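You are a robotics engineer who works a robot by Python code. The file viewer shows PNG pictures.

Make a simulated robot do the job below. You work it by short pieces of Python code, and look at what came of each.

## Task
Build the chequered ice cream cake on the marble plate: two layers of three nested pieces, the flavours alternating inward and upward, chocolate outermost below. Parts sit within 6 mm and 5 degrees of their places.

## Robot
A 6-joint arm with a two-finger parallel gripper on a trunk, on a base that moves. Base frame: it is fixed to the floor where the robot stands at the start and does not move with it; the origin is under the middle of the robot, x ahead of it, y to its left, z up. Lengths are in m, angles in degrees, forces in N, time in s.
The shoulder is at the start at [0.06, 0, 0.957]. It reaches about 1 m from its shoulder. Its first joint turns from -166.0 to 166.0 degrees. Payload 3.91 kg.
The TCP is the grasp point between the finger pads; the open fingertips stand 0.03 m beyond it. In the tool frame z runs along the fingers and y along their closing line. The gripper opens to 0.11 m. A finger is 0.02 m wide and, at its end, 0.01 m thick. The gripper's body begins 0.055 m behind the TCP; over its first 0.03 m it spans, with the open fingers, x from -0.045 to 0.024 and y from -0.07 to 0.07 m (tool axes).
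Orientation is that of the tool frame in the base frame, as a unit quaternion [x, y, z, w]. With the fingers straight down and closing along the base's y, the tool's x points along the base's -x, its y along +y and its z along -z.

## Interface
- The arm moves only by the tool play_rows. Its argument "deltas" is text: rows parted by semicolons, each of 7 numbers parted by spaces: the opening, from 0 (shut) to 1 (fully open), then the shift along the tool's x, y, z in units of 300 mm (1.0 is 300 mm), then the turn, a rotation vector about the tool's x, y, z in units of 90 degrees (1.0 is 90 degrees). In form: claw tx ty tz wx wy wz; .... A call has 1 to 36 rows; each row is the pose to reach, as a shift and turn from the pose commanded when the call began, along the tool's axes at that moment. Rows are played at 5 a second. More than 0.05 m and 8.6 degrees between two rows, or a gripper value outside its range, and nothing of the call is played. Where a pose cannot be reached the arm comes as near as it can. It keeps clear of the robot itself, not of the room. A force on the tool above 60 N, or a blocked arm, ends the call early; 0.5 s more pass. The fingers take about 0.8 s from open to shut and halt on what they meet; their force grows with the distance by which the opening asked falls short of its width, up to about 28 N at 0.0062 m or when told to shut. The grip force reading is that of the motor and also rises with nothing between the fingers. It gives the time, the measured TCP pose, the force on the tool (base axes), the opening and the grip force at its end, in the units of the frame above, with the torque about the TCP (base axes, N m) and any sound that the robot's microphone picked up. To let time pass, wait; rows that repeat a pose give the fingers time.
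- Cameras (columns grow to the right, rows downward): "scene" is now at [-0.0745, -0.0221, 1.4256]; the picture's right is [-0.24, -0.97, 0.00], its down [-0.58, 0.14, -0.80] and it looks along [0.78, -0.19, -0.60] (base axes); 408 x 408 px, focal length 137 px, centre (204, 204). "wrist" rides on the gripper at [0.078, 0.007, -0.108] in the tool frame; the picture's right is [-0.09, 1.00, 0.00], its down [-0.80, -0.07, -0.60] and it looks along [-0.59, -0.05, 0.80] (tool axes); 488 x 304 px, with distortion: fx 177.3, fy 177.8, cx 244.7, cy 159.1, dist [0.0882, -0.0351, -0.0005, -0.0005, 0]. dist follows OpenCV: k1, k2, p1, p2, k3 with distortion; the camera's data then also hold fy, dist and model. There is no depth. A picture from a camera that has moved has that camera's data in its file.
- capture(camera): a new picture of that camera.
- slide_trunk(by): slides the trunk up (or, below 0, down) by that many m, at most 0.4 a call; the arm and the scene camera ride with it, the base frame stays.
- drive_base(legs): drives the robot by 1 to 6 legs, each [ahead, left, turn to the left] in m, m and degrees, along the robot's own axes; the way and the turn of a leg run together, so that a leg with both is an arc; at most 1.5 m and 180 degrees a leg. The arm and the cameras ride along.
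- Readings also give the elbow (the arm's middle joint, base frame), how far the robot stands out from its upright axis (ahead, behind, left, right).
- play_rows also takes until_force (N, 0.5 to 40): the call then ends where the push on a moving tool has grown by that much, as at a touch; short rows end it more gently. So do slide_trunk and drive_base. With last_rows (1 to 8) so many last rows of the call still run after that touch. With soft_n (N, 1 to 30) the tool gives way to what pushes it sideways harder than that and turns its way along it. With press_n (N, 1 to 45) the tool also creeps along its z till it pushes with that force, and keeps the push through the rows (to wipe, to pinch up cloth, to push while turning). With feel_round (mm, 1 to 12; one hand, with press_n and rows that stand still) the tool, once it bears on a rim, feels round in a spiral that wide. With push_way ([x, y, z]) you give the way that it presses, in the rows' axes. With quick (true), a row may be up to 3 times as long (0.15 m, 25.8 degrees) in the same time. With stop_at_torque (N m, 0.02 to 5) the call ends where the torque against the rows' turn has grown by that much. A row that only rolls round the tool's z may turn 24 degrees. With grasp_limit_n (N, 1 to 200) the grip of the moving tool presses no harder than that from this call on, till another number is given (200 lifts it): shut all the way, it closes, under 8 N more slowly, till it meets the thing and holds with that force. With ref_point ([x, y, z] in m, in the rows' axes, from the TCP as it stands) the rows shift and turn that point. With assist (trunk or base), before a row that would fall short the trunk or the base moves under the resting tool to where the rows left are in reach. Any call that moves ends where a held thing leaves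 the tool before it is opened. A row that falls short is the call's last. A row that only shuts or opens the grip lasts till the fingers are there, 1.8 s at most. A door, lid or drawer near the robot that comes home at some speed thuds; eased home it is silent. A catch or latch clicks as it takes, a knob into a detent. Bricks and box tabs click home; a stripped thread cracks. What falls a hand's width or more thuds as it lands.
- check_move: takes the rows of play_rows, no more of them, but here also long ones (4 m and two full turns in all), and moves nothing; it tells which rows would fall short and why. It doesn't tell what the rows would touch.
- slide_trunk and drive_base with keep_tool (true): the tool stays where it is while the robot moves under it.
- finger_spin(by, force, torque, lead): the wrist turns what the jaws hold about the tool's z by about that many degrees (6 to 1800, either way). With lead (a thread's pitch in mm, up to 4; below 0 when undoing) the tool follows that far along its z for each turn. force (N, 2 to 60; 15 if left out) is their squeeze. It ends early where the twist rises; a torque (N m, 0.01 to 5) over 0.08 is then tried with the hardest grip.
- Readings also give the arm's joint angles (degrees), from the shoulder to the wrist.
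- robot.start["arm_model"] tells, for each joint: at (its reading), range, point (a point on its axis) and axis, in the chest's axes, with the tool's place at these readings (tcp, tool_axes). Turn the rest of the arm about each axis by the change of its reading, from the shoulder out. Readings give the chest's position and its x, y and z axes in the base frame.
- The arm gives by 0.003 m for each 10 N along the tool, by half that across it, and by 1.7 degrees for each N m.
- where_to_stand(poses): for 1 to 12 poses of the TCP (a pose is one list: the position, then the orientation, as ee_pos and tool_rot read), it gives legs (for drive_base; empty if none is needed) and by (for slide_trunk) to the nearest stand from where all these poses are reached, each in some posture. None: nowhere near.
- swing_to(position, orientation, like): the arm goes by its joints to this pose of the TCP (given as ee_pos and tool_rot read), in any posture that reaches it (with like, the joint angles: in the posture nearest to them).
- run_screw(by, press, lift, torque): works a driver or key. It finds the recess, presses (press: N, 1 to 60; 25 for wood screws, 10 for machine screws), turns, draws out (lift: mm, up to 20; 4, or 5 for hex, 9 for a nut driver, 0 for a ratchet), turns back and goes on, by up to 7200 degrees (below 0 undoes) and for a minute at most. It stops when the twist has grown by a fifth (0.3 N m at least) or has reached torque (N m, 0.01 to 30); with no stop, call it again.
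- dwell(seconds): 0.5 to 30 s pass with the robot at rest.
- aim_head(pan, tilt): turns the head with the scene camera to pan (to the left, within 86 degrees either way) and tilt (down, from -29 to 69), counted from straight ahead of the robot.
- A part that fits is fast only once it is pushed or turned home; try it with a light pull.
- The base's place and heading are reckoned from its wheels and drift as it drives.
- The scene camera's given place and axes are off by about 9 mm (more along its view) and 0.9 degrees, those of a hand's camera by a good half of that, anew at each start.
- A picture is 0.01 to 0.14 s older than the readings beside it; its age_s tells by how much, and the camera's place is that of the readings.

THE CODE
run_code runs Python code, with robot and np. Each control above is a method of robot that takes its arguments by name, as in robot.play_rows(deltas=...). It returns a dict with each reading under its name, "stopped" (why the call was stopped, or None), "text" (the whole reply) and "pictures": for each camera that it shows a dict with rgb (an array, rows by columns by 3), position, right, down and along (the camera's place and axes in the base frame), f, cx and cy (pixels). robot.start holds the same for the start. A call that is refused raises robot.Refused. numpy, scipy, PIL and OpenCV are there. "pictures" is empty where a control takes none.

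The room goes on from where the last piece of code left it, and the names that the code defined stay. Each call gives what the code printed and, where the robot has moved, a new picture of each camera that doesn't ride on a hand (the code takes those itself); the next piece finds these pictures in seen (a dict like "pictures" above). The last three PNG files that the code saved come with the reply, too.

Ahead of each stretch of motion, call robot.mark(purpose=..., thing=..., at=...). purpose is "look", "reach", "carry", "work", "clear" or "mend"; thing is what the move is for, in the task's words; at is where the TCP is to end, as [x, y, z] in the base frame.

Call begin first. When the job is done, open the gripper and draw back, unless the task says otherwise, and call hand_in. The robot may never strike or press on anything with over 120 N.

Request:
begin()

```text
The code runs in /workdir/runs/start0.
clock: 0.0
ee_pos: [0.4732, 0.2143, 1.0768]
tool_rot: [0.0, 1.0, 0.0, 0.0]
force: [0.0, 0.0, 0.0]
wrist_torque: [0.01, 0.0, 0.05]
finger_gap: 0.1101
grip_force: 0.0
joint angles: [-35.3, 21.1, 0.0, 76.0, 0.0, 82.9, 35.4]
elbow: [0.1504, 0.0629, 1.3751]
trunk travel left (down, up): [-0.372, 0.168]
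robot x, y, heading: [-0.0028, 0.0027, -0.3]
stands out: [0.523, 0.28, 0.316, 0.28]
chest position: [0.0023, -0.0006, 0.9573]
chest axes: [[1.0, 0.0, -0.0006], [0.0, 1.0, -0.0007], [0.0006, 0.0007, 1.0]]
head pan, tilt: [-13.7, 36.8]
at 0 s; pictures: scene
```

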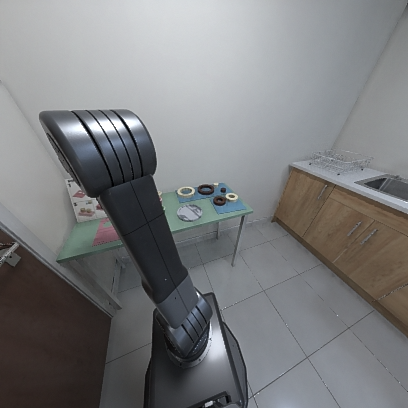

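```python
from PIL import Image
import cv2
st=robot.start
for k,v in st.items():
    if k not in('pictures','text'): print(k,v)
p=st['pictures']['scene']
print({k:v for k,v in p.items() if k!='rgb'})
def up(p,box,s,name):
    im=Image.fromarray(p['rgb'] if isinstance(p,dict) else p).crop(box)
    im=im.resize((int(im.width*s),int(im.height*s)),Image.LANCZOS); im.save(name)
up(p,(40,150,270,290),5,'a.png')
w=robot.capture(camera='wrist')
print(w['text'])
pw=w['pictures']['wrist']
print({k:v for k,v in pw.items() if k!='rgb'})
up(pw,(0,0,488,304),2,'b.png')
```

```text
stopped None
clock 0.0
ee_pos [0.4732, 0.2143, 1.0768]
tool_rot [0.0, 1.0, 0.0, 0.0]
force [0.0, 0.0, 0.0]
wrist_torque [0.01, 0.0, 0.05]
finger_gap 0.1101
grip_force 0.0
joint angles [-35.3, 21.1, 0.0, 76.0, 0.0, 82.9, 35.4]
elbow [0.1504, 0.0629, 1.3751]
trunk travel left (down, up) [-0.372, 0.168]
robot x, y, heading [-0.0028, 0.0027, -0.3]
stands out [0.523, 0.28, 0.316, 0.28]
chest position [0.0023, -0.0006, 0.9573]
chest axes [[1.0, 0.0, -0.0006], [0.0, 1.0, -0.0007], [0.0006, 0.0007, 1.0]]
head pan, tilt [-13.7, 36.8]
arm_model {'at': [-35.31, 21.13, 0.0, 76.02, 0.01, 82.88, 35.39], 'range': [[-164.0, 164.0], [-84.0, 118.0], [0.0, 0.0], [2.0, 152.0], [-164.0, 164.0], [-115.0, 115.0], [-172.0, 172.0]], 'point': [[0.0595, -0.0005, -0.1798], [0.0594, -0.0007, 0.0002], [0.0972, 0.0261, 0.1205], [0.1475, 0.0617, 0.4194], [0.2358, 0.1242, 0.3555], [0.4716, 0.2115, 0.3253], [0.4717, 0.2115, 0.2553]], 'axis': [[0.0006, 0.0007, -1.0], [-0.578, 0.8161, 0.0002], [0.0, 0.0, 0.0], [-0.578, 0.8161, 0.0002], [0.8098, 0.5736, -0.1234], [-0.5779, 0.8161, 0.0004], [0.0002, 0.0006, -1.0]], 'slides': [False, False, False, False, False, False, False], 'tcp': [0.4717, 0.2116, 0.1203], 'tool_axes': [[-1.0, 0.0014, -0.0002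], [0.0014, 1.0, 0.0006], [0.0002, 0.0006, -1.0]]}
{'position': array([-0.0745, -0.0221,  1.4256]), 'right': array([-2.372e-01, -9.715e-01,  8.000e-04]), 'down': array([-0.5821,  0.1414, -0.8007]), 'along': array([ 0.7778, -0.1904, -0.599 ]), 'f': 137.2, 'cx': 204.0, 'cy': 204.0, 'age_s': 0.036}
taken
{'position': array([0.3951, 0.2202, 1.1855]), 'right': array([ 8.94e-02,  9.96e-01, -5.00e-04]), 'down': array([ 0.8019, -0.0717,  0.5931]), 'along': array([ 0.5907, -0.0534, -0.8051]), 'f': 177.3, 'cx': 244.7, 'cy': 159.1, 'fy': 177.8, 'dist': array([ 0.0882, -0.0351, -0.0005, -0.0005,  0.    ]), 'model': 'radial', 'age_s': 0.015}
at 0 s; pictures: a.png, b.png
```

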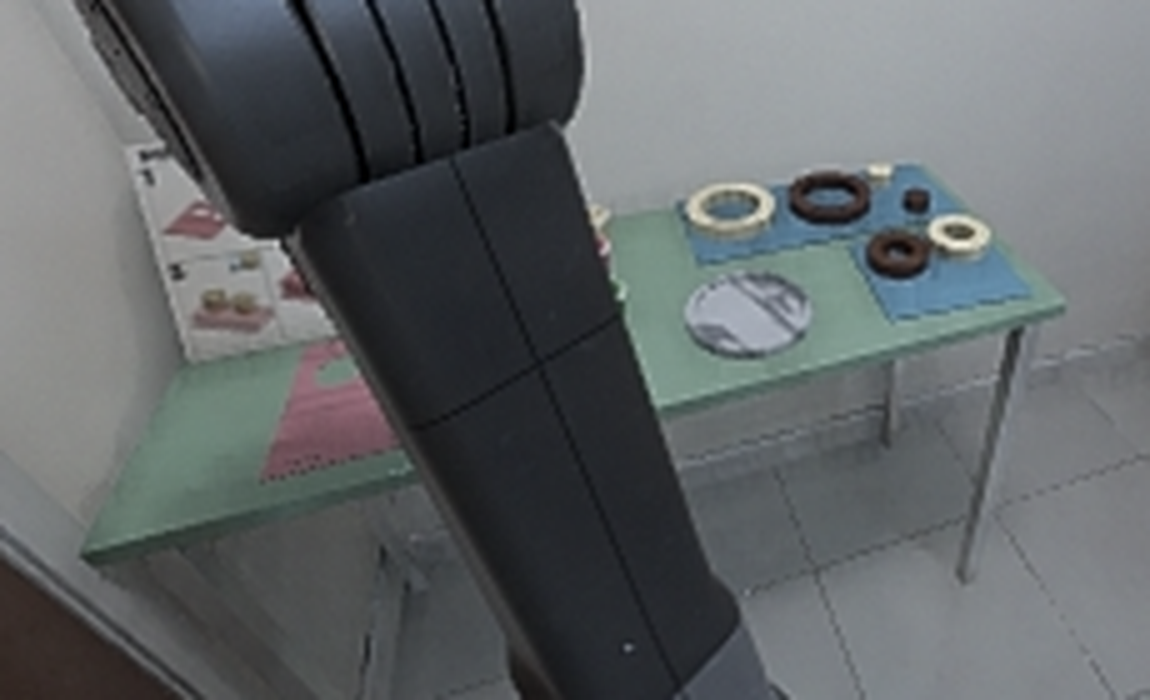

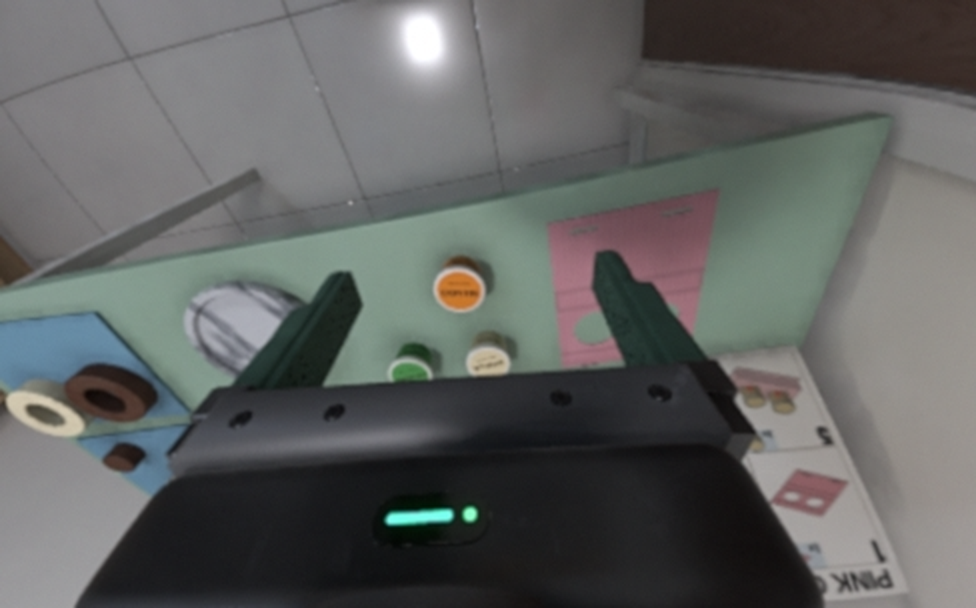

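```python
from scipy.spatial.transform import Rotation as R
def ray(p,u,v):
    if 'dist' in p:
        K=np.array([[p['f'],0,p['cx']],[0,p.get('fy',p['f']),p['cy']],[0,0,1]])
        x,y=cv2.undistortPointsIter(np.array([[[u,v]]],float),K,np.array(p['dist']),None,None,(3,100,1e-9))[0,0]
    else:
        x=(u-p['cx'])/p['f'];y=(v-p['cy'])/p['f']
    d=x*np.array(p['right'])+y*np.array(p['down'])+np.array(p['along'])
    return np.array(p['position']),d/np.linalg.norm(d)
def onz(p,u,v,z):
    o,d=ray(p,u,v); return o+d*(z-o[2])/d[2]
def tri(*rs):
    A=np.zeros((3,3));b=np.zeros(3)
    for o,d in rs:
        M=np.eye(3)-np.outer(d,d);A+=M;b+=M@o
    x=np.linalg.solve(A,b)
    return x,[np.linalg.norm(np.cross(x-o,d)) for o,d in rs]
def proj(p,X):
    X=np.atleast_2d(X)-np.array(p['position'])
    z=X@np.array(p['along']);x=X@np.array(p['right'])/z;y=X@np.array(p['down'])/z
    if 'dist' in p:
        k1,k2,p1,p2,k3=p['dist'];r2=x*x+y*y;f=1+k1*r2+k2*r2**2+k3*r2**3
        x,y=x*f+2*p1*x*y+p2*(r2+2*x*x),y*f+p1*(r2+2*y*y)+2*p2*x*y
    return np.c_[p['cx']+p['f']*x,p['cy']+p.get('fy',p['f'])*y]
S=lambda a,b:(40+a/5,150+b/5)
np.set_printoptions(precision=4,suppress=True)
for n,a,b in [('midch',(897,247),(108,392)),('midva',(959,231),(43,412)),('smch',(917,196),(121,459)),('matcorner',(893,320),(96,312)),('tablecorner',(82,552),(892,118)),('pink',(260,483),(718,190))]:
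    print(n,tri(ray(p,*S(*a)),ray(pw,b[0]/2,b[1]/2)))
```

```text
midch (array([ 0.7359, -0.3419,  0.8265]), [np.float64(0.0019878888888881932), np.float64(0.001987888888888312)])
midva (array([ 0.7583, -0.4528,  0.8293]), [np.float64(0.006398799596105847), np.float64(0.006398799596105765)])
smch (array([ 0.8846, -0.4289,  0.8238]), [np.float64(0.006155539717802138), np.float64(0.006155539717801838)])
matcorner (array([ 0.621 , -0.3003,  0.792 ]), [np.float64(0.007844845477938244), np.float64(0.00784484547793841)])
tablecorner (array([0.4944, 0.6293, 0.7574]), [np.float64(0.003727266216939985), np.float64(0.0037272662169397217)])
pink (array([0.551 , 0.4812, 0.7537]), [np.float64(0.007517655389316617), np.float64(0.007517655389316437)])
at 0 s; pictures: none, as the robot has not moved
```

```python
for z in (0.76,0.79):
  print(z)
  for n,a,h in [('plate',(748,311),.01),('bigva',(730,204),.03),('bigch',(829,191),.03),('midch',(897,247),.03),('midva',(959,231),.03),('smch',(917,196),.03),('smva',(879,168),.03),('tabL',(82,552),0),('tabR',(1066,305),0),('tabmid',(670,405),0),('tabback',(920,163),0)]:
    print(' ',n,onz(p,*S(*a),z+h))
  for n,b in [('tabL',(892,118)),('tabmid',(400,220)),('tabmid2',(100,272)),('plate',(250,332))]:
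    print(' w',n,onz(pw,b[0]/2,b[1]/2,z))
up(p,(165,172,260,232),12,'a.png')
up(pw,(0,120,180,260),6,'b.png')
```

```text
0.76
  plate [ 0.7037 -0.1032  0.77  ]
  bigva [ 0.9785 -0.1153  0.79  ]
  bigch [ 0.9812 -0.2973  0.79  ]
  midch [ 0.7818 -0.3601  0.79  ]
  midva [ 0.8018 -0.4762  0.79  ]
  smch [ 0.9264 -0.4475  0.79  ]
  smva [ 1.0433 -0.4128  0.79  ]
  tabL [0.4941 0.6319 0.76  ]
  tabR [ 0.6155 -0.5753  0.76  ]
  tabmid [0.5545 0.0217 0.76  ]
  tabback [ 1.0967 -0.5193  0.76  ]
 w tabL [0.4934 0.6217 0.76  ]
 w tabmid [0.549  0.0961 0.76  ]
 w tabmid2 [ 0.5889 -0.3037  0.76  ]
 w plate [ 0.7011 -0.1646  0.76  ]
0.79
  plate [ 0.6681 -0.0994  0.8   ]
  bigva [ 0.9288 -0.1109  0.82  ]
  bigch [ 0.9314 -0.2843  0.82  ]
  midch [ 0.7414 -0.3441  0.82  ]
  midva [ 0.7604 -0.4547  0.82  ]
  smch [ 0.8791 -0.4274  0.82  ]
  smva [ 0.9906 -0.3944  0.82  ]
  tabL [0.4685 0.6025 0.79  ]
  tabR [ 0.5844 -0.5504  0.79  ]
  tabmid [0.5261 0.0198 0.79  ]
  tabback [ 1.0439 -0.4969  0.79  ]
 w tabL [0.4864 0.5934 0.79  ]
 w tabmid [0.5381 0.1049 0.79  ]
 w tabmid2 [ 0.5752 -0.2668  0.79  ]
 w plate [ 0.6795 -0.1375  0.79  ]
at 0 s; pictures: a.png, b.png
```

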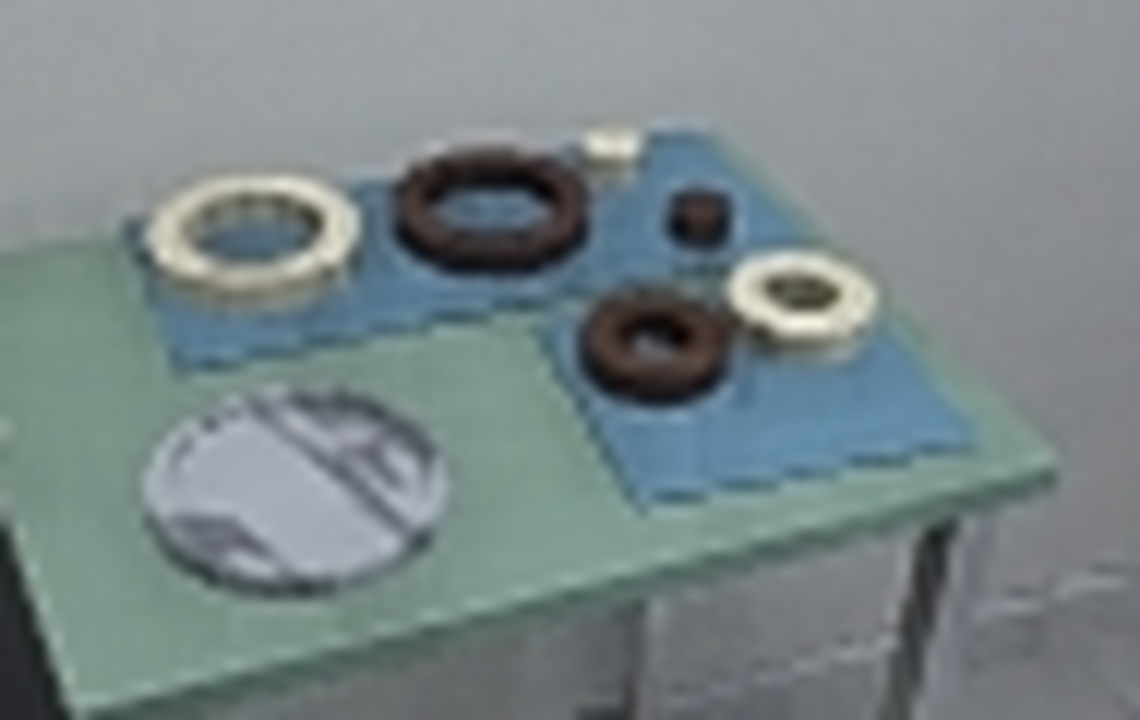

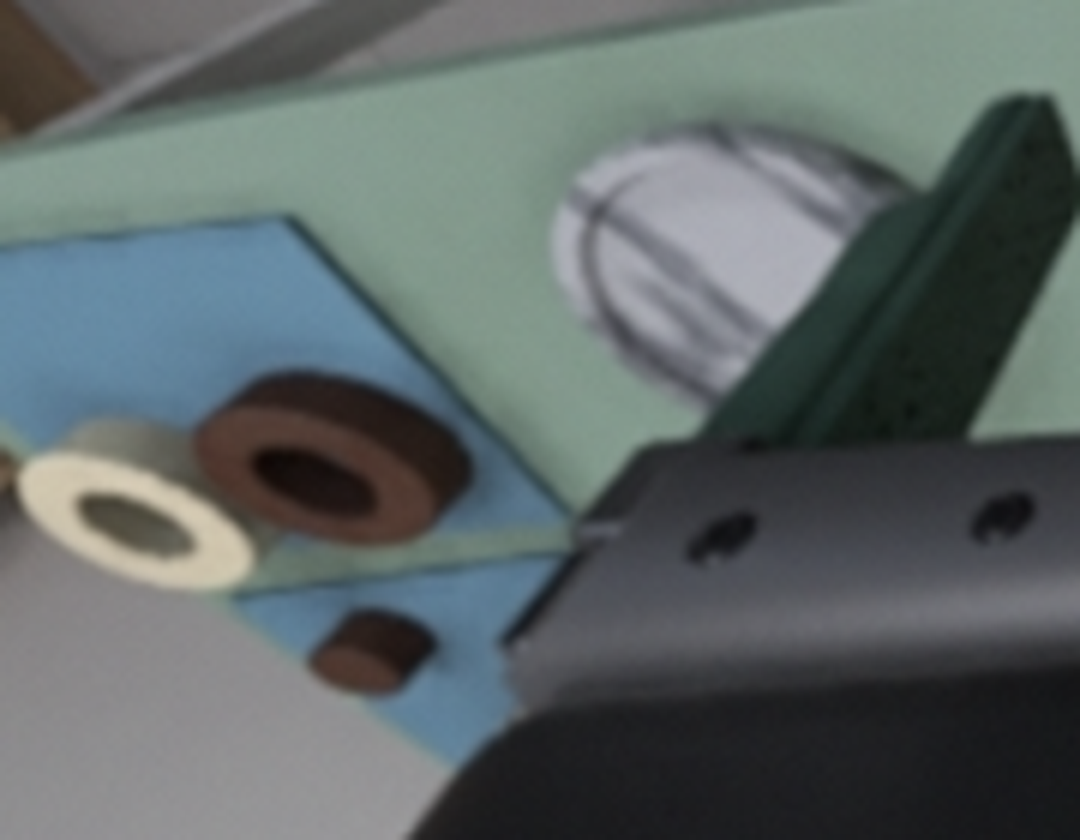

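```python
poses=[[0.70,-0.12,0.80,0,1,0,0],[0.70,-0.12,0.95,0,1,0,0],[1.04,-0.41,0.80,0,1,0,0],[1.04,-0.41,0.92,0,1,0,0],[0.98,-0.05,0.8,0,1,0,0],[0.80,-0.476,0.8,0,1,0,0]]
r=robot.where_to_stand(poses=poses);print(r['text'])
up(p,(0,0,408,408),2.5,'a.png')
```

```text
legs: [[0.45, -0.225, 0.0]]
by: -0.1
at 0 s; pictures: scene, a.png
```

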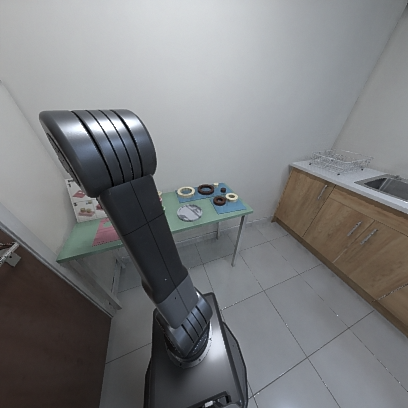

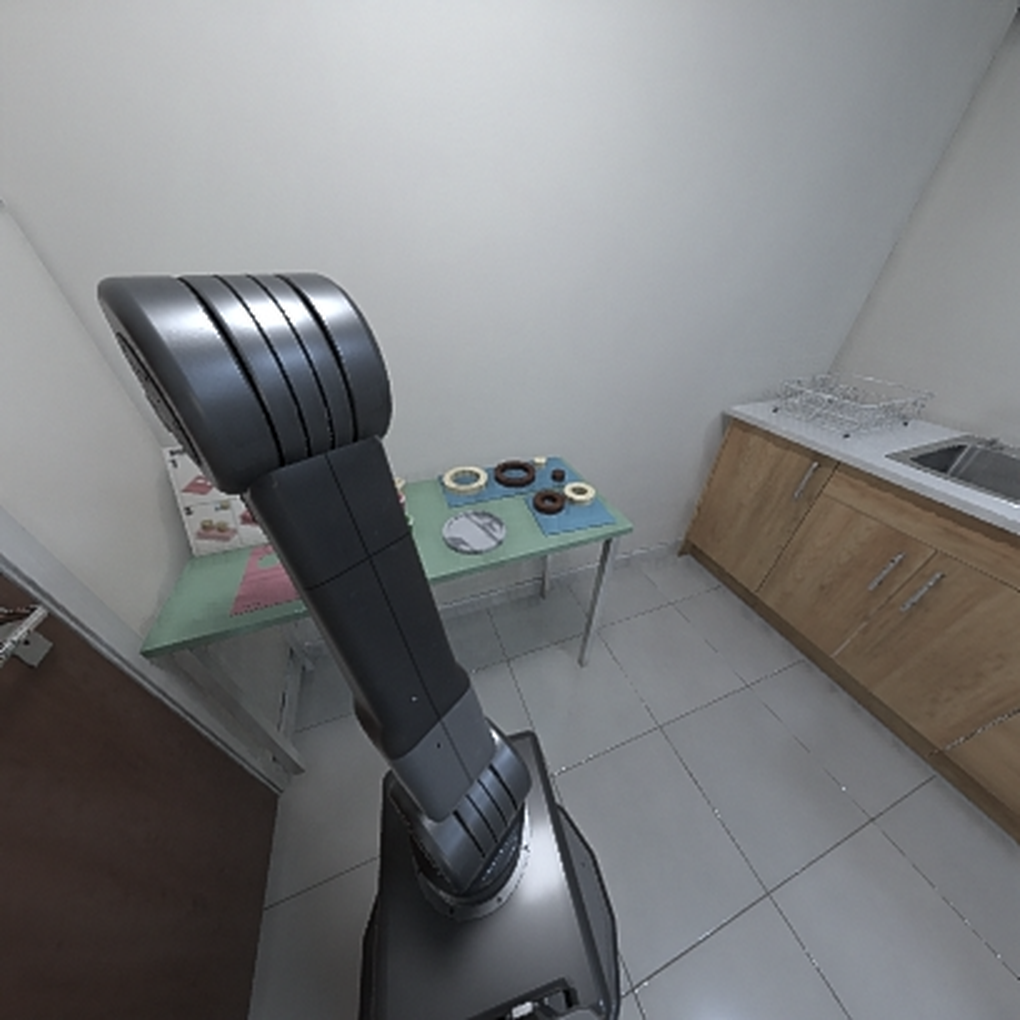

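```python
def rowstr(P0,R0,poses):
    out=[]
    for g,P,Rr in poses:
        t=R0.inv().apply(np.array(P)-P0)/0.3
        w=(R0.inv()*Rr).as_rotvec(degrees=True)/90
        out.append(' '.join('%.5f'%x for x in [g,*t,*w]))
    return '; '.join(out)
P0=np.array(st['ee_pos']);R0=R.from_quat(st['tool_rot'])
for d in (0.7,0.74,0.77,0.80,0.83):
  for z in (0.80,0.92):
    r=robot.check_move(deltas=rowstr(P0,R0,[(1,[0.06+d,-0.05,z],R0)]));print(d,z,r['text'])
```

```text
0.7 0.8 every row is in reach
0.7 0.92 every row is in reach
0.74 0.8 every row is in reach
0.74 0.92 every row is in reach
0.77 0.8 every row is in reach
0.77 0.92 every row is in reach
0.8 0.8 would fall short: row 1 (row 1: joint 3 at its end (1 is at the shoulder); short by 0.014 m and 0.0 degrees; no clear posture reaches the last pose from here; it does with the base 0.1 m ahead and 0.0 to the left; it does with the tool turned by [0.0, -30.0, 0.0] degrees about the base axes; with assist the robot looks for a place from which the rows are in reach)
0.8 0.92 would fall short: row 1 (row 1: joint 3 at its end (1 is at the shoulder); short by 0.035 m and 0.0 degrees; no clear posture reaches the last pose from here; it does with the base 0.1 m ahead and 0.0 to the left; it does with the tool turned by [0.0, -30.0, 0.0] degrees about the base axes; with assist the robot looks for a place from which the rows are in reach)
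0.83 0.8 would fall short: row 1 (row 1: joint 3 at its end (1 is at the shoulder); short by 0.057 m and 0.0 degrees; no clear posture reaches the last pose from here; it does with the base 0.1 m ahead and 0.0 to the left; it does with the tool turned by [0.0, -30.0, 0.0] degrees about the base axes; with assist the robot looks for a place from which the rows are in reach)
0.83 0.92 would fall short: row 1 (row 1: joint 3 at its end (1 is at the shoulder); short by 0.075 m and 0.0 degrees; no clear posture reaches the last pose from here; it does with the base 0.1 m ahead and 0.0 to the left and the trunk moved by 0.15; with assist the robot looks for a place from which the rows are in reach)
at 0 s; pictures: scene
```

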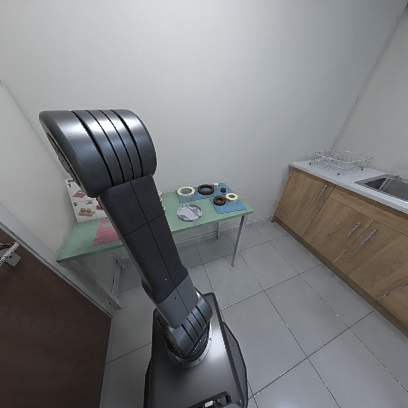

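```python
robot.mark(purpose='reach',thing='cake pieces and marble plate',at=[0.70,-0.10,1.077])
r=robot.drive_base(legs=[[0.235,-0.372,5.8]]);print(r['text'])
last=r
views=[]
def cap(tag):
    w=robot.capture(camera='wrist');q=w['pictures']['wrist'];q['tag']=tag
    q['ee']=np.array(last['ee_pos']);q['rot']=np.array(last['tool_rot']);q['gap']=last['finger_gap']
    acc=q['rgb'].astype(float)
    for i in range(3): acc+=robot.capture(camera='wrist')['pictures']['wrist']['rgb']
    q['rgb']=(acc/4).round().astype(np.uint8)
    views.append(q);up(q,(0,0,488,304),3,'w.png');return q
q=cap('stand')
print({k:v for k,v in q.items() if k!='rgb'})
```

```text
clock: 2.8
ee_pos: [0.7016, -0.105, 1.0759]
tool_rot: [-0.047, 0.999, -0.001, 0.0]
force: [-0.2, 0.5, 0.9]
wrist_torque: [0.0, 0.02, -0.01]
finger_gap: 0.1101
grip_force: 0.0
joint angles: [-35.3, 21.1, 0.0, 76.0, 0.0, 82.9, 35.4]
elbow: [0.3908, -0.2855, 1.3748]
trunk travel left (down, up): [-0.372, 0.168]
robot x, y, heading: [0.2525, -0.3623, 5.3]
stands out: [0.523, 0.28, 0.316, 0.28]
chest position: [0.2503, -0.3597, 0.9569]
chest axes: [[0.9955, 0.0948, -0.0005], [-0.0948, 0.9955, -0.001], [0.0004, 0.001, 1.0]]
head pan, tilt: [-13.7, 36.8]
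{'position': array([ 0.6235, -0.1051,  1.1845]), 'right': array([-0.0067,  1.    , -0.0009]), 'down': array([0.8049, 0.0059, 0.5934]), 'along': array([ 0.5934,  0.0032, -0.805 ]), 'f': 177.3, 'cx': 244.7, 'cy': 159.1, 'fy': 177.8, 'dist': array([ 0.0882, -0.0351, -0.0005, -0.0005,  0.    ]), 'model': 'radial', 'age_s': 0.025, 'tag': 'stand', 'ee': array([ 0.7016, -0.105 ,  1.0759]), 'rot': array([-0.047,  0.999, -0.001,  0.   ]), 'gap': 0.1101}
at 3 s; pictures: scene, w.png
```

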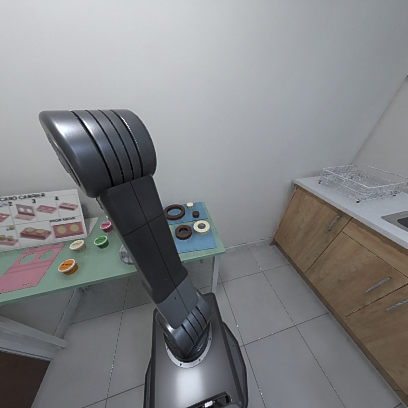

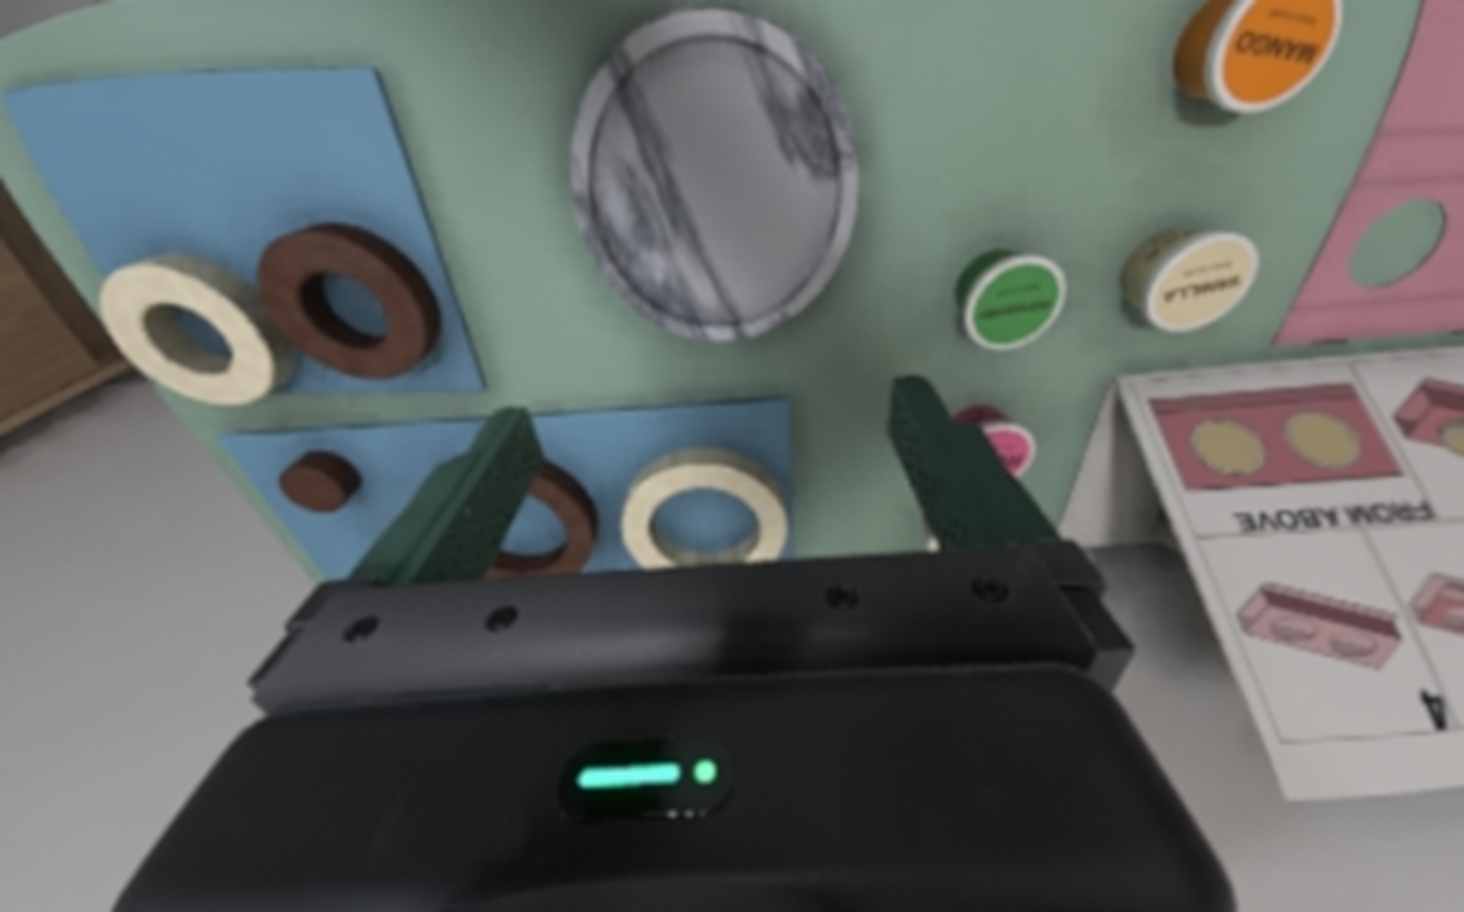

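```python
def circ(P):
    P=np.array(P)[:,:2];A=np.c_[2*P,np.ones(len(P))];s=np.linalg.lstsq(A,(P**2).sum(1),rcond=None)[0]
    r=np.sqrt(s[2]+s[0]**2+s[1]**2);return np.array([s[0],s[1],r]),np.std(np.linalg.norm(P-s[:2],axis=1))
def cz(q,pts,z,s=3): return circ([onz(q,a/s-0.5+0.5/s,b/s-0.5+0.5/s,z) for a,b in pts])
sc1=seen['scene']
print('plate',cz(q,[(715,8),(572,180),(858,180),(725,341)],0.77))
print('well',cz(q,[(712,36),(590,185),(841,185),(725,323)],0.77))
print('bigva',cz(q,[(622,525),(787,525),(705,462),(645,570),(770,562)],0.79))
print('bigva in',cz(q,[(650,528),(759,528),(705,488),(680,563)],0.79))
print('midva',cz(q,[(100,305),(155,261),(277,365),(225,405)],0.79))
print('midva in',cz(q,[(143,322),(170,303),(232,355),(208,375)],0.79))
print('smch',cz(q,[(279,482),(298,464),(342,495),(322,512)],0.79))
print(proj(q,q['ee']+R.from_quat(q['rot']).apply([[0.01,0.055,0.03],[-0.01,0.055,0.03],[0.01,-0.055,0.03],[-0.01,-0.055,0.03],[0,0,0],[0,0,.03]]))*3)
up(sc1,(0,170,240,320),5,'a.png')
up(q,(20,0,300,200),5,'b.png')
```

```text
plate (array([ 0.6941, -0.1183,  0.0973]), np.float64(0.0002319714008207019))
well (array([ 0.6926, -0.1181,  0.0848]), np.float64(0.0005631733891729223))
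bigva (array([ 0.9787, -0.1344,  0.0819]), np.float64(0.0014886005512412845))
bigva in (array([ 0.9785, -0.1331,  0.0533]), np.float64(0.0005487986116825741))
midva (array([ 0.7895, -0.5069,  0.0554]), np.float64(0.00016371188518018567))
midva in (array([ 0.7909, -0.5094,  0.0278]), np.float64(0.00014157015535812037))
smch (array([ 0.929 , -0.4847,  0.0259]), np.float64(0.0012605836338388941))
[[927.6728 363.7992]
 [918.642  426.1939]
 [539.021  395.2144]
 [559.1666 453.1542]
 [732.8055 470.9997]
 [732.8868 411.742 ]]
at 3 s; pictures: a.png, b.png
```

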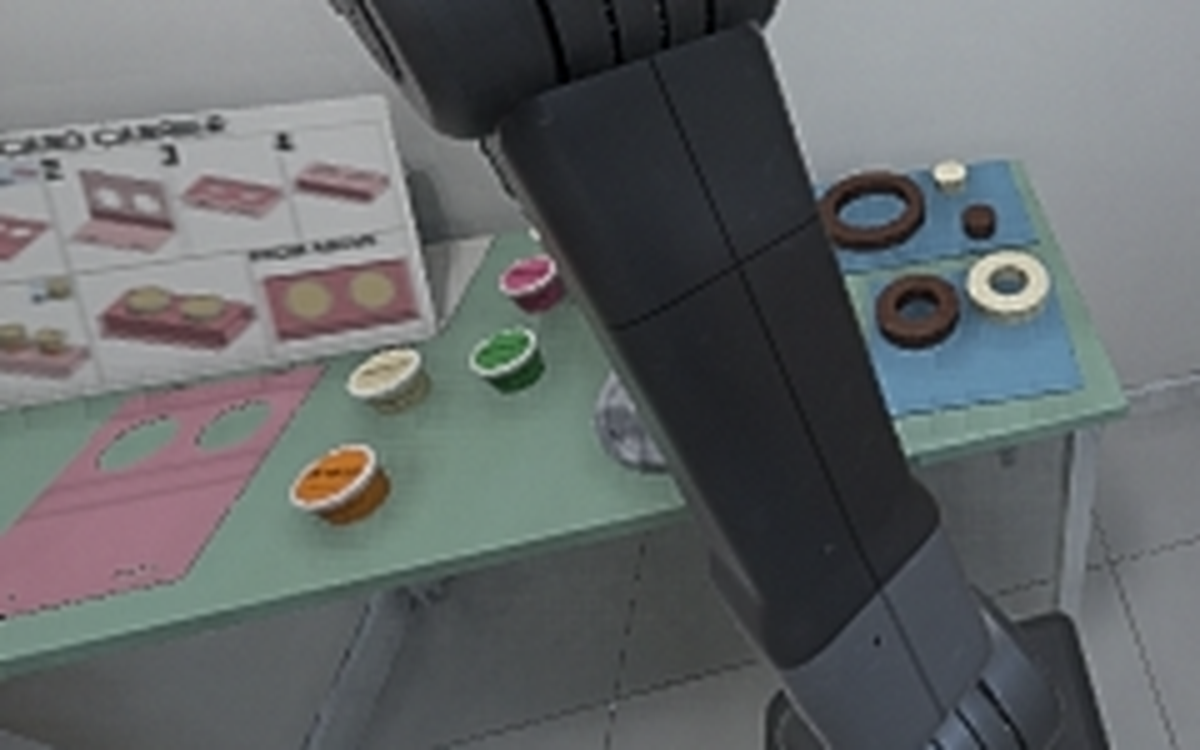

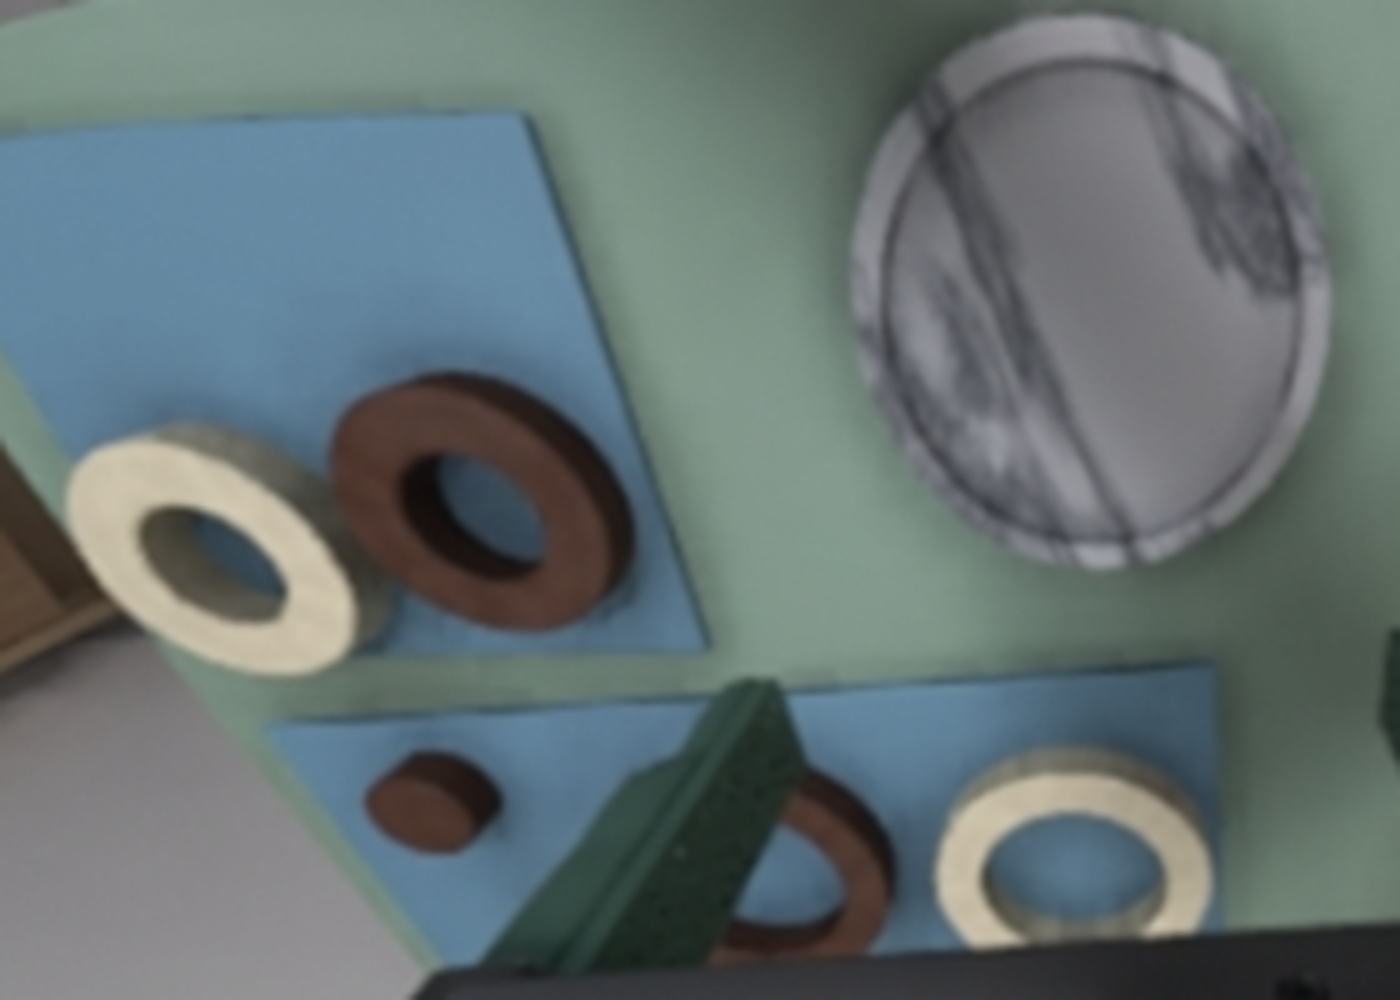

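```python
for n,a in [('bigch',(872,204)),('smva',(949,171)),('smch',(980,215)),('midch',(918,305)),('midva',(1008,280))]:
    print(n,onz(sc1,a[0]/5-.4,170+a[1]/5-.4,0.79))
print('bigch in',circ([onz(q,20+a/5-.4,b/5-.4,0.79) for a,b in [(780,822),(820,846),(845,890),(838,928),(800,950),(745,948)]]))
print('midch in',circ([onz(q,20+a/5-.4,b/5-.4,0.79) for a,b in [(400,490),(450,452),(520,478),(547,540),(500,580),(430,550)]]))
def Ry(psi): return R.from_euler('z',psi,degrees=True)*R.from_quat([0,1,0,0])
def yaw_of(Rr):
    y=Rr.apply([0,1,0]);return np.degrees(np.arctan2(-y[0],y[1]))
Pc=np.array(last['ee_pos']);Pc[2]=1.0764;Rc=Ry(5.44);Gc=1.0
from scipy.interpolate import splprep,splev
def plan(way,Rt=None,g=None,v=0.22,rad=0.04,gspan=(0,0.7),minrows=3):
    pts=[Pc.copy()]+[np.array(w,float) for w in way]
    path=[pts[0]]
    for i in range(1,len(pts)-1):
        a,b,c=pts[i-1],pts[i],pts[i+1]
        la=np.linalg.norm(b-a);lc=np.linalg.norm(c-b)
        A=b+(a-b)/la*min(rad,la*0.5);C=b+(c-b)/lc*min(rad,lc*0.5)
        for t in np.linspace(0,1,15): path.append((1-t)**2*A+2*t*(1-t)*b+t*t*C)
    path.append(pts[-1]);path=np.array(path)
    s=np.r_[0,np.cumsum(np.linalg.norm(np.diff(path,axis=0),axis=1))];L=s[-1]
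    Rt=Rc if Rt is None else Rt;g=Gc if g is None else g
    rv=(Rc.inv()*Rt).as_rotvec();ang=np.degrees(np.linalg.norm(rv))
    n=int(min(36,max(minrows,np.ceil(L*1.57/(v*0.2)),np.ceil(ang*1.57/7.5))))
    out=[]
    for i in range(1,n+1):
        u=0.5-0.5*np.cos(np.pi*i/n)
        P=np.array([np.interp(u*L,s,path[:,k]) for k in range(3)])
        gu=np.clip((i/n-gspan[0])/(gspan[1]-gspan[0]),0,1)
        out.append((Gc+(g-Gc)*gu,P,Rc*R.from_rotvec(rv*u)))
    return out
def play(poses,**kw):
    global Pc,Rc,Gc,last
    r=robot.play_rows(deltas=rowstr(Pc,Rc,poses),**kw);last=r
    if r['stopped']:
        Pc=np.array(r['ee_pos']);Rc=R.from_quat(r['tool_rot']);Gc=poses[-1][0]
        print(r['text'])
    else:
        Gc,Pc,Rc=poses[-1];Pc=np.array(Pc)
        print('t',r['clock'],'ee',r['ee_pos'],'err',np.array(r['ee_pos'])-Pc,'rot err',(R.from_quat(r['tool_rot'])*Rc.inv()).as_rotvec(degrees=True).round(2),'F',r['force'],'T',r['wrist_torque'],'gap',r['finger_gap'],'grip',r['grip_force'])
        for l in r['text'].split('\n'):
            if l.split(':')[0] not in st: print('  ',l)
    return r
```

```text
bigch [ 0.9733 -0.2861  0.79  ]
smva [ 1.0378 -0.4018  0.79  ]
smch [ 0.9263 -0.4393  0.79  ]
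midch [ 0.7674 -0.3477  0.79  ]
midva [ 0.7937 -0.4625  0.79  ]
bigch in (array([ 0.9808, -0.3222,  0.0543]), np.float64(0.000858013424867524))
midch in (array([ 0.7659, -0.3868,  0.0287]), np.float64(0.0012306852993245539))
at 3 s; pictures: none, as the robot has not moved
```

```python
robot.mark(purpose='reach',thing='large chocolate ring',at=[0.965,-0.368,0.80])
r=play(plan([[0.965,-0.368,0.925]],Ry(0),0.55,v=0.24))
q=cap('pre_bigch')
```

```text
t 6.5 ee [0.9635, -0.368, 0.9244] err [-0.0015  0.     -0.0006] rot err [-0.   -0.11 -0.11] F [-0.2, -0.2, 0.1] T [-0.02, -0.02, 0.0] gap 0.0608 grip 0.1
   joints allow a turn about the tool's z of: [160.0, -170.0]
at 7 s; pictures: scene, w.png
```

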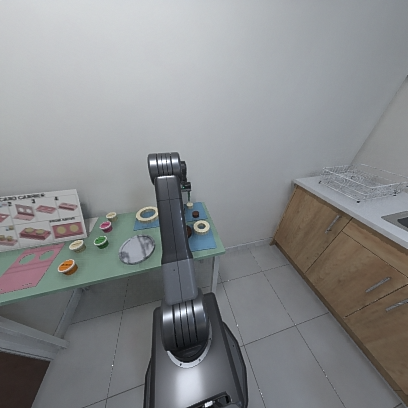

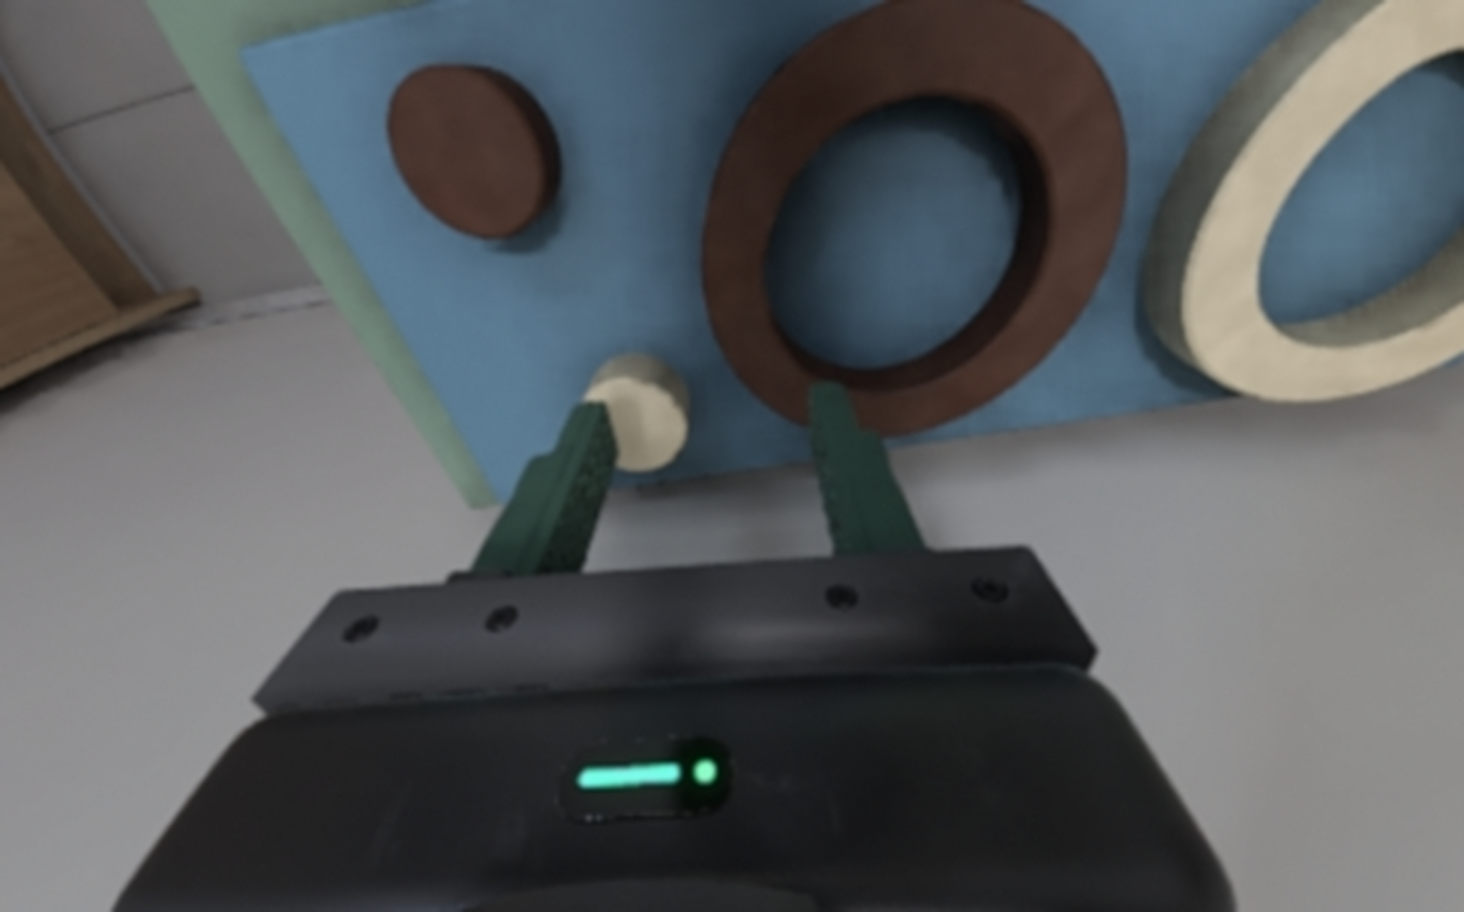

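```python
from scipy.optimize import least_squares
from scipy.ndimage import map_coordinates,gaussian_filter
c3=lambda L:np.array(L,float)/3-1/3
c5=lambda L:np.array(L,float)/5-.4+[20,0]
obs=[(0,'bigva','to',c3([(622,525),(787,525),(705,462),(770,560)])),
(0,'bigva','ti',c3([(650,528),(759,528),(705,488),(680,563)])),
(0,'midva','to',c3([(100,305),(155,261),(277,365),(225,405)])),
(0,'midva','ti',c3([(143,322),(170,303),(232,355),(208,375)])),
(0,'smch','to',c3([(279,482),(298,464),(342,495),(322,512)])),
(0,'bigch','ti',c5([(780,822),(820,846),(845,890),(838,928),(800,950),(745,948)])),
(0,'midch','ti',c5([(400,490),(450,452),(520,478),(547,540),(500,580),(430,550)])),
(1,'bigch','to',c3([(702,255),(1127,170),(890,436),(780,70),(1080,42),(745,385),(1050,345)])),
(1,'bigch','ti',c3([(765,265),(935,96),(1050,200),(865,392),(990,335),(820,150)])),
(1,'bigva','to',c3([(1183,300),(1305,402),(1270,122),(1380,5),(1455,358)])),
(1,'bigva','ti',c3([(1260,285),(1335,348),(1455,52),(1330,140),(1455,305)])),
(1,'smch','to',c3([(388,125),(440,65),(490,238),(545,170),(420,197)])),
(1,'smva','to',c3([(630,377),(688,425),(642,471),(590,398)]))]
names=['bigch','bigva','midch','midva','smch','smva','plate']
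M=dict(bigch=[.98,-.31],bigva=[.98,-.13],midch=[.766,-.37],midva=[.79,-.49],smch=[.93,-.46],smva=[1.04,-.42],plate=[.694,-.11],
  ztop=[.79],h=[.03],bigo=[.08],bigi=[.054],mido=[.052],midi=[.026],smo=[.024],plateo=[.097],platei=[.084],zpl=[.77],dt=[0,0,0],dr=[0,0,0])
M={k:np.array(v,float) for k,v in M.items()}
# nominal camera in the tool frame
def camR(q): return np.c_[q['right'],q['down'],q['along']]
Rtc=R.from_matrix([R.from_quat(v['rot']).inv().as_matrix()@camR(v) for v in views]+[R.from_quat([0,1,0,0]).inv().as_matrix()@camR(pw)]).mean()
def toolR(q): return R.from_matrix(camR(q))*Rtc.inv()
ttc=np.mean([toolR(v).inv().apply(v['position']-v['ee']) for v in views],0);print(ttc,Rtc.as_matrix())
def corr(q,M,i=None):
    if 'Rt' not in q: q['Rt']=toolR(q)
    Rt=q['Rt'];C=(Rt*R.from_rotvec(M['dr'])*Rtc).as_matrix()
    pos=q['position']+Rt.apply(M['dt'])
    k='v_'+q['tag']
    if k in M: pos=pos+M[k][:3];C=R.from_rotvec(M[k][3:]).as_matrix()@C
    return dict(q,position=pos,right=C[:,0],down=C[:,1],along=C[:,2])
Kw=np.array([[177.3,0,244.7],[0,177.8,159.1],[0,0,1]]);Dw=pw['dist']
def und(uv): return cv2.undistortPointsIter(np.array(uv,float).reshape(-1,1,2),Kw,Dw,None,None,(3,100,1e-9))[:,0]
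def geom(M,n,e):
    if n=='plate': return np.r_[M[n],M['zpl']],M['plate'+e[1]][0]
    size='big' if n.startswith('big') else 'mid' if n.startswith('mid') else 'sm'
    zt=M['ztop'][0]
    if n.endswith('_1'): zt=M['zpl'][0]+M['h'][0]
    if n.endswith('_2'): zt=M['zpl'][0]+2*M['h'][0]
    return np.r_[M[n],zt-(M['h'][0] if e[0]=='b' else 0)],M[size+e[1]][0]
def cres(cq,xy,c,rad,Rn=None):
    d=np.c_[xy,np.ones(len(xy))]@camR(cq).T;o=cq['position']-c;C=camR(cq)
    if Rn is not None: d=d@Rn;o=o@Rn;C=Rn.T@C
    f=lambda d:np.linalg.norm((o+d*(-o[2]/d[:,2:3]))[:,:2],axis=1)-rad
    f0=f(d);gx=f(d+C[:,0]/1773.)-f0;gy=f(d+C[:,1]/1778.)-f0
    return f0/(10*np.hypot(gx,gy))
def fit(M,obs,free,pri,extra=None,sig=0.5,verbose=True):
    U=[(v,n,e,und(uv)) for v,n,e,uv in obs if len(uv)]
    def un(x):
        m=dict(M);i=0
        for k in free: m[k]=x[i:i+len(M[k])];i+=len(M[k])
        return m
    def f(x):
        m=un(x);cq={v:corr(views[v],m) for v in set(u[0] for u in U)}
        out=[cres(cq[v],xy,*geom(m,n,e))/sig for v,n,e,xy in U]
        out=[np.sign(o)*np.sqrt(2*(np.sqrt(1+o*o)-1)) for o in out]
        out+=[(m[k]-a)/s for k,(a,s) in pri.items() if k in free]
        out+=[(m[k]-M[k])/0.1 for k in free]
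        if extra: out.append(extra(m))
        return np.concatenate(out)
    s=least_squares(f,np.concatenate([M[k] for k in free]),x_scale=0.001)
    m=un(s.x);sd=un(np.sqrt(np.diag(np.linalg.pinv(s.jac.T@s.jac))))
    if verbose:
        for k in free: print(k,m[k],'+-',sd[k])
        print('rms px',np.sqrt(np.mean(s.fun**2))*sig)
    return m
pri=dict(dt=(0,0.004),dr=(0,0.008))
M=fit(M,obs,names[:6]+['ztop','bigo','bigi','mido','midi','smo','dt','dr'],pri)
up(views[0],(150,110,330,200),8,'a.png');up(views[1],(150,110,330,200),8,'b.png')
```

```text
[ 0.0778  0.007  -0.1087] [[-0.0883 -0.8017 -0.5912]
 [ 0.9961 -0.071  -0.0526]
 [ 0.0002 -0.5935  0.8048]]
bigch [ 0.9481 -0.3058] +- [0.0042 0.0041]
bigva [ 0.9468 -0.1308] +- [0.0044 0.0043]
midch [ 0.7537 -0.3627] +- [0.004  0.0042]
midva [ 0.7756 -0.4729] +- [0.004  0.0043]
smch [ 0.9017 -0.4504] +- [0.004 0.004]
smva [ 1.0064 -0.4173] +- [0.0042 0.0041]
ztop [0.8252] +- [0.0041]
bigo [0.0737] +- [0.0003]
bigi [0.0499] +- [0.0003]
mido [0.0506] +- [0.0007]
midi [0.0256] +- [0.0004]
smo [0.0237] +- [0.0002]
dt [-0.0002 -0.0001  0.0001] +- [0.004 0.004 0.004]
dr [ 0.001   0.0001 -0.0001] +- [0.0025 0.0039 0.0028]
rms px 0.3538364045300212
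at 7 s; pictures: a.png, b.png
```

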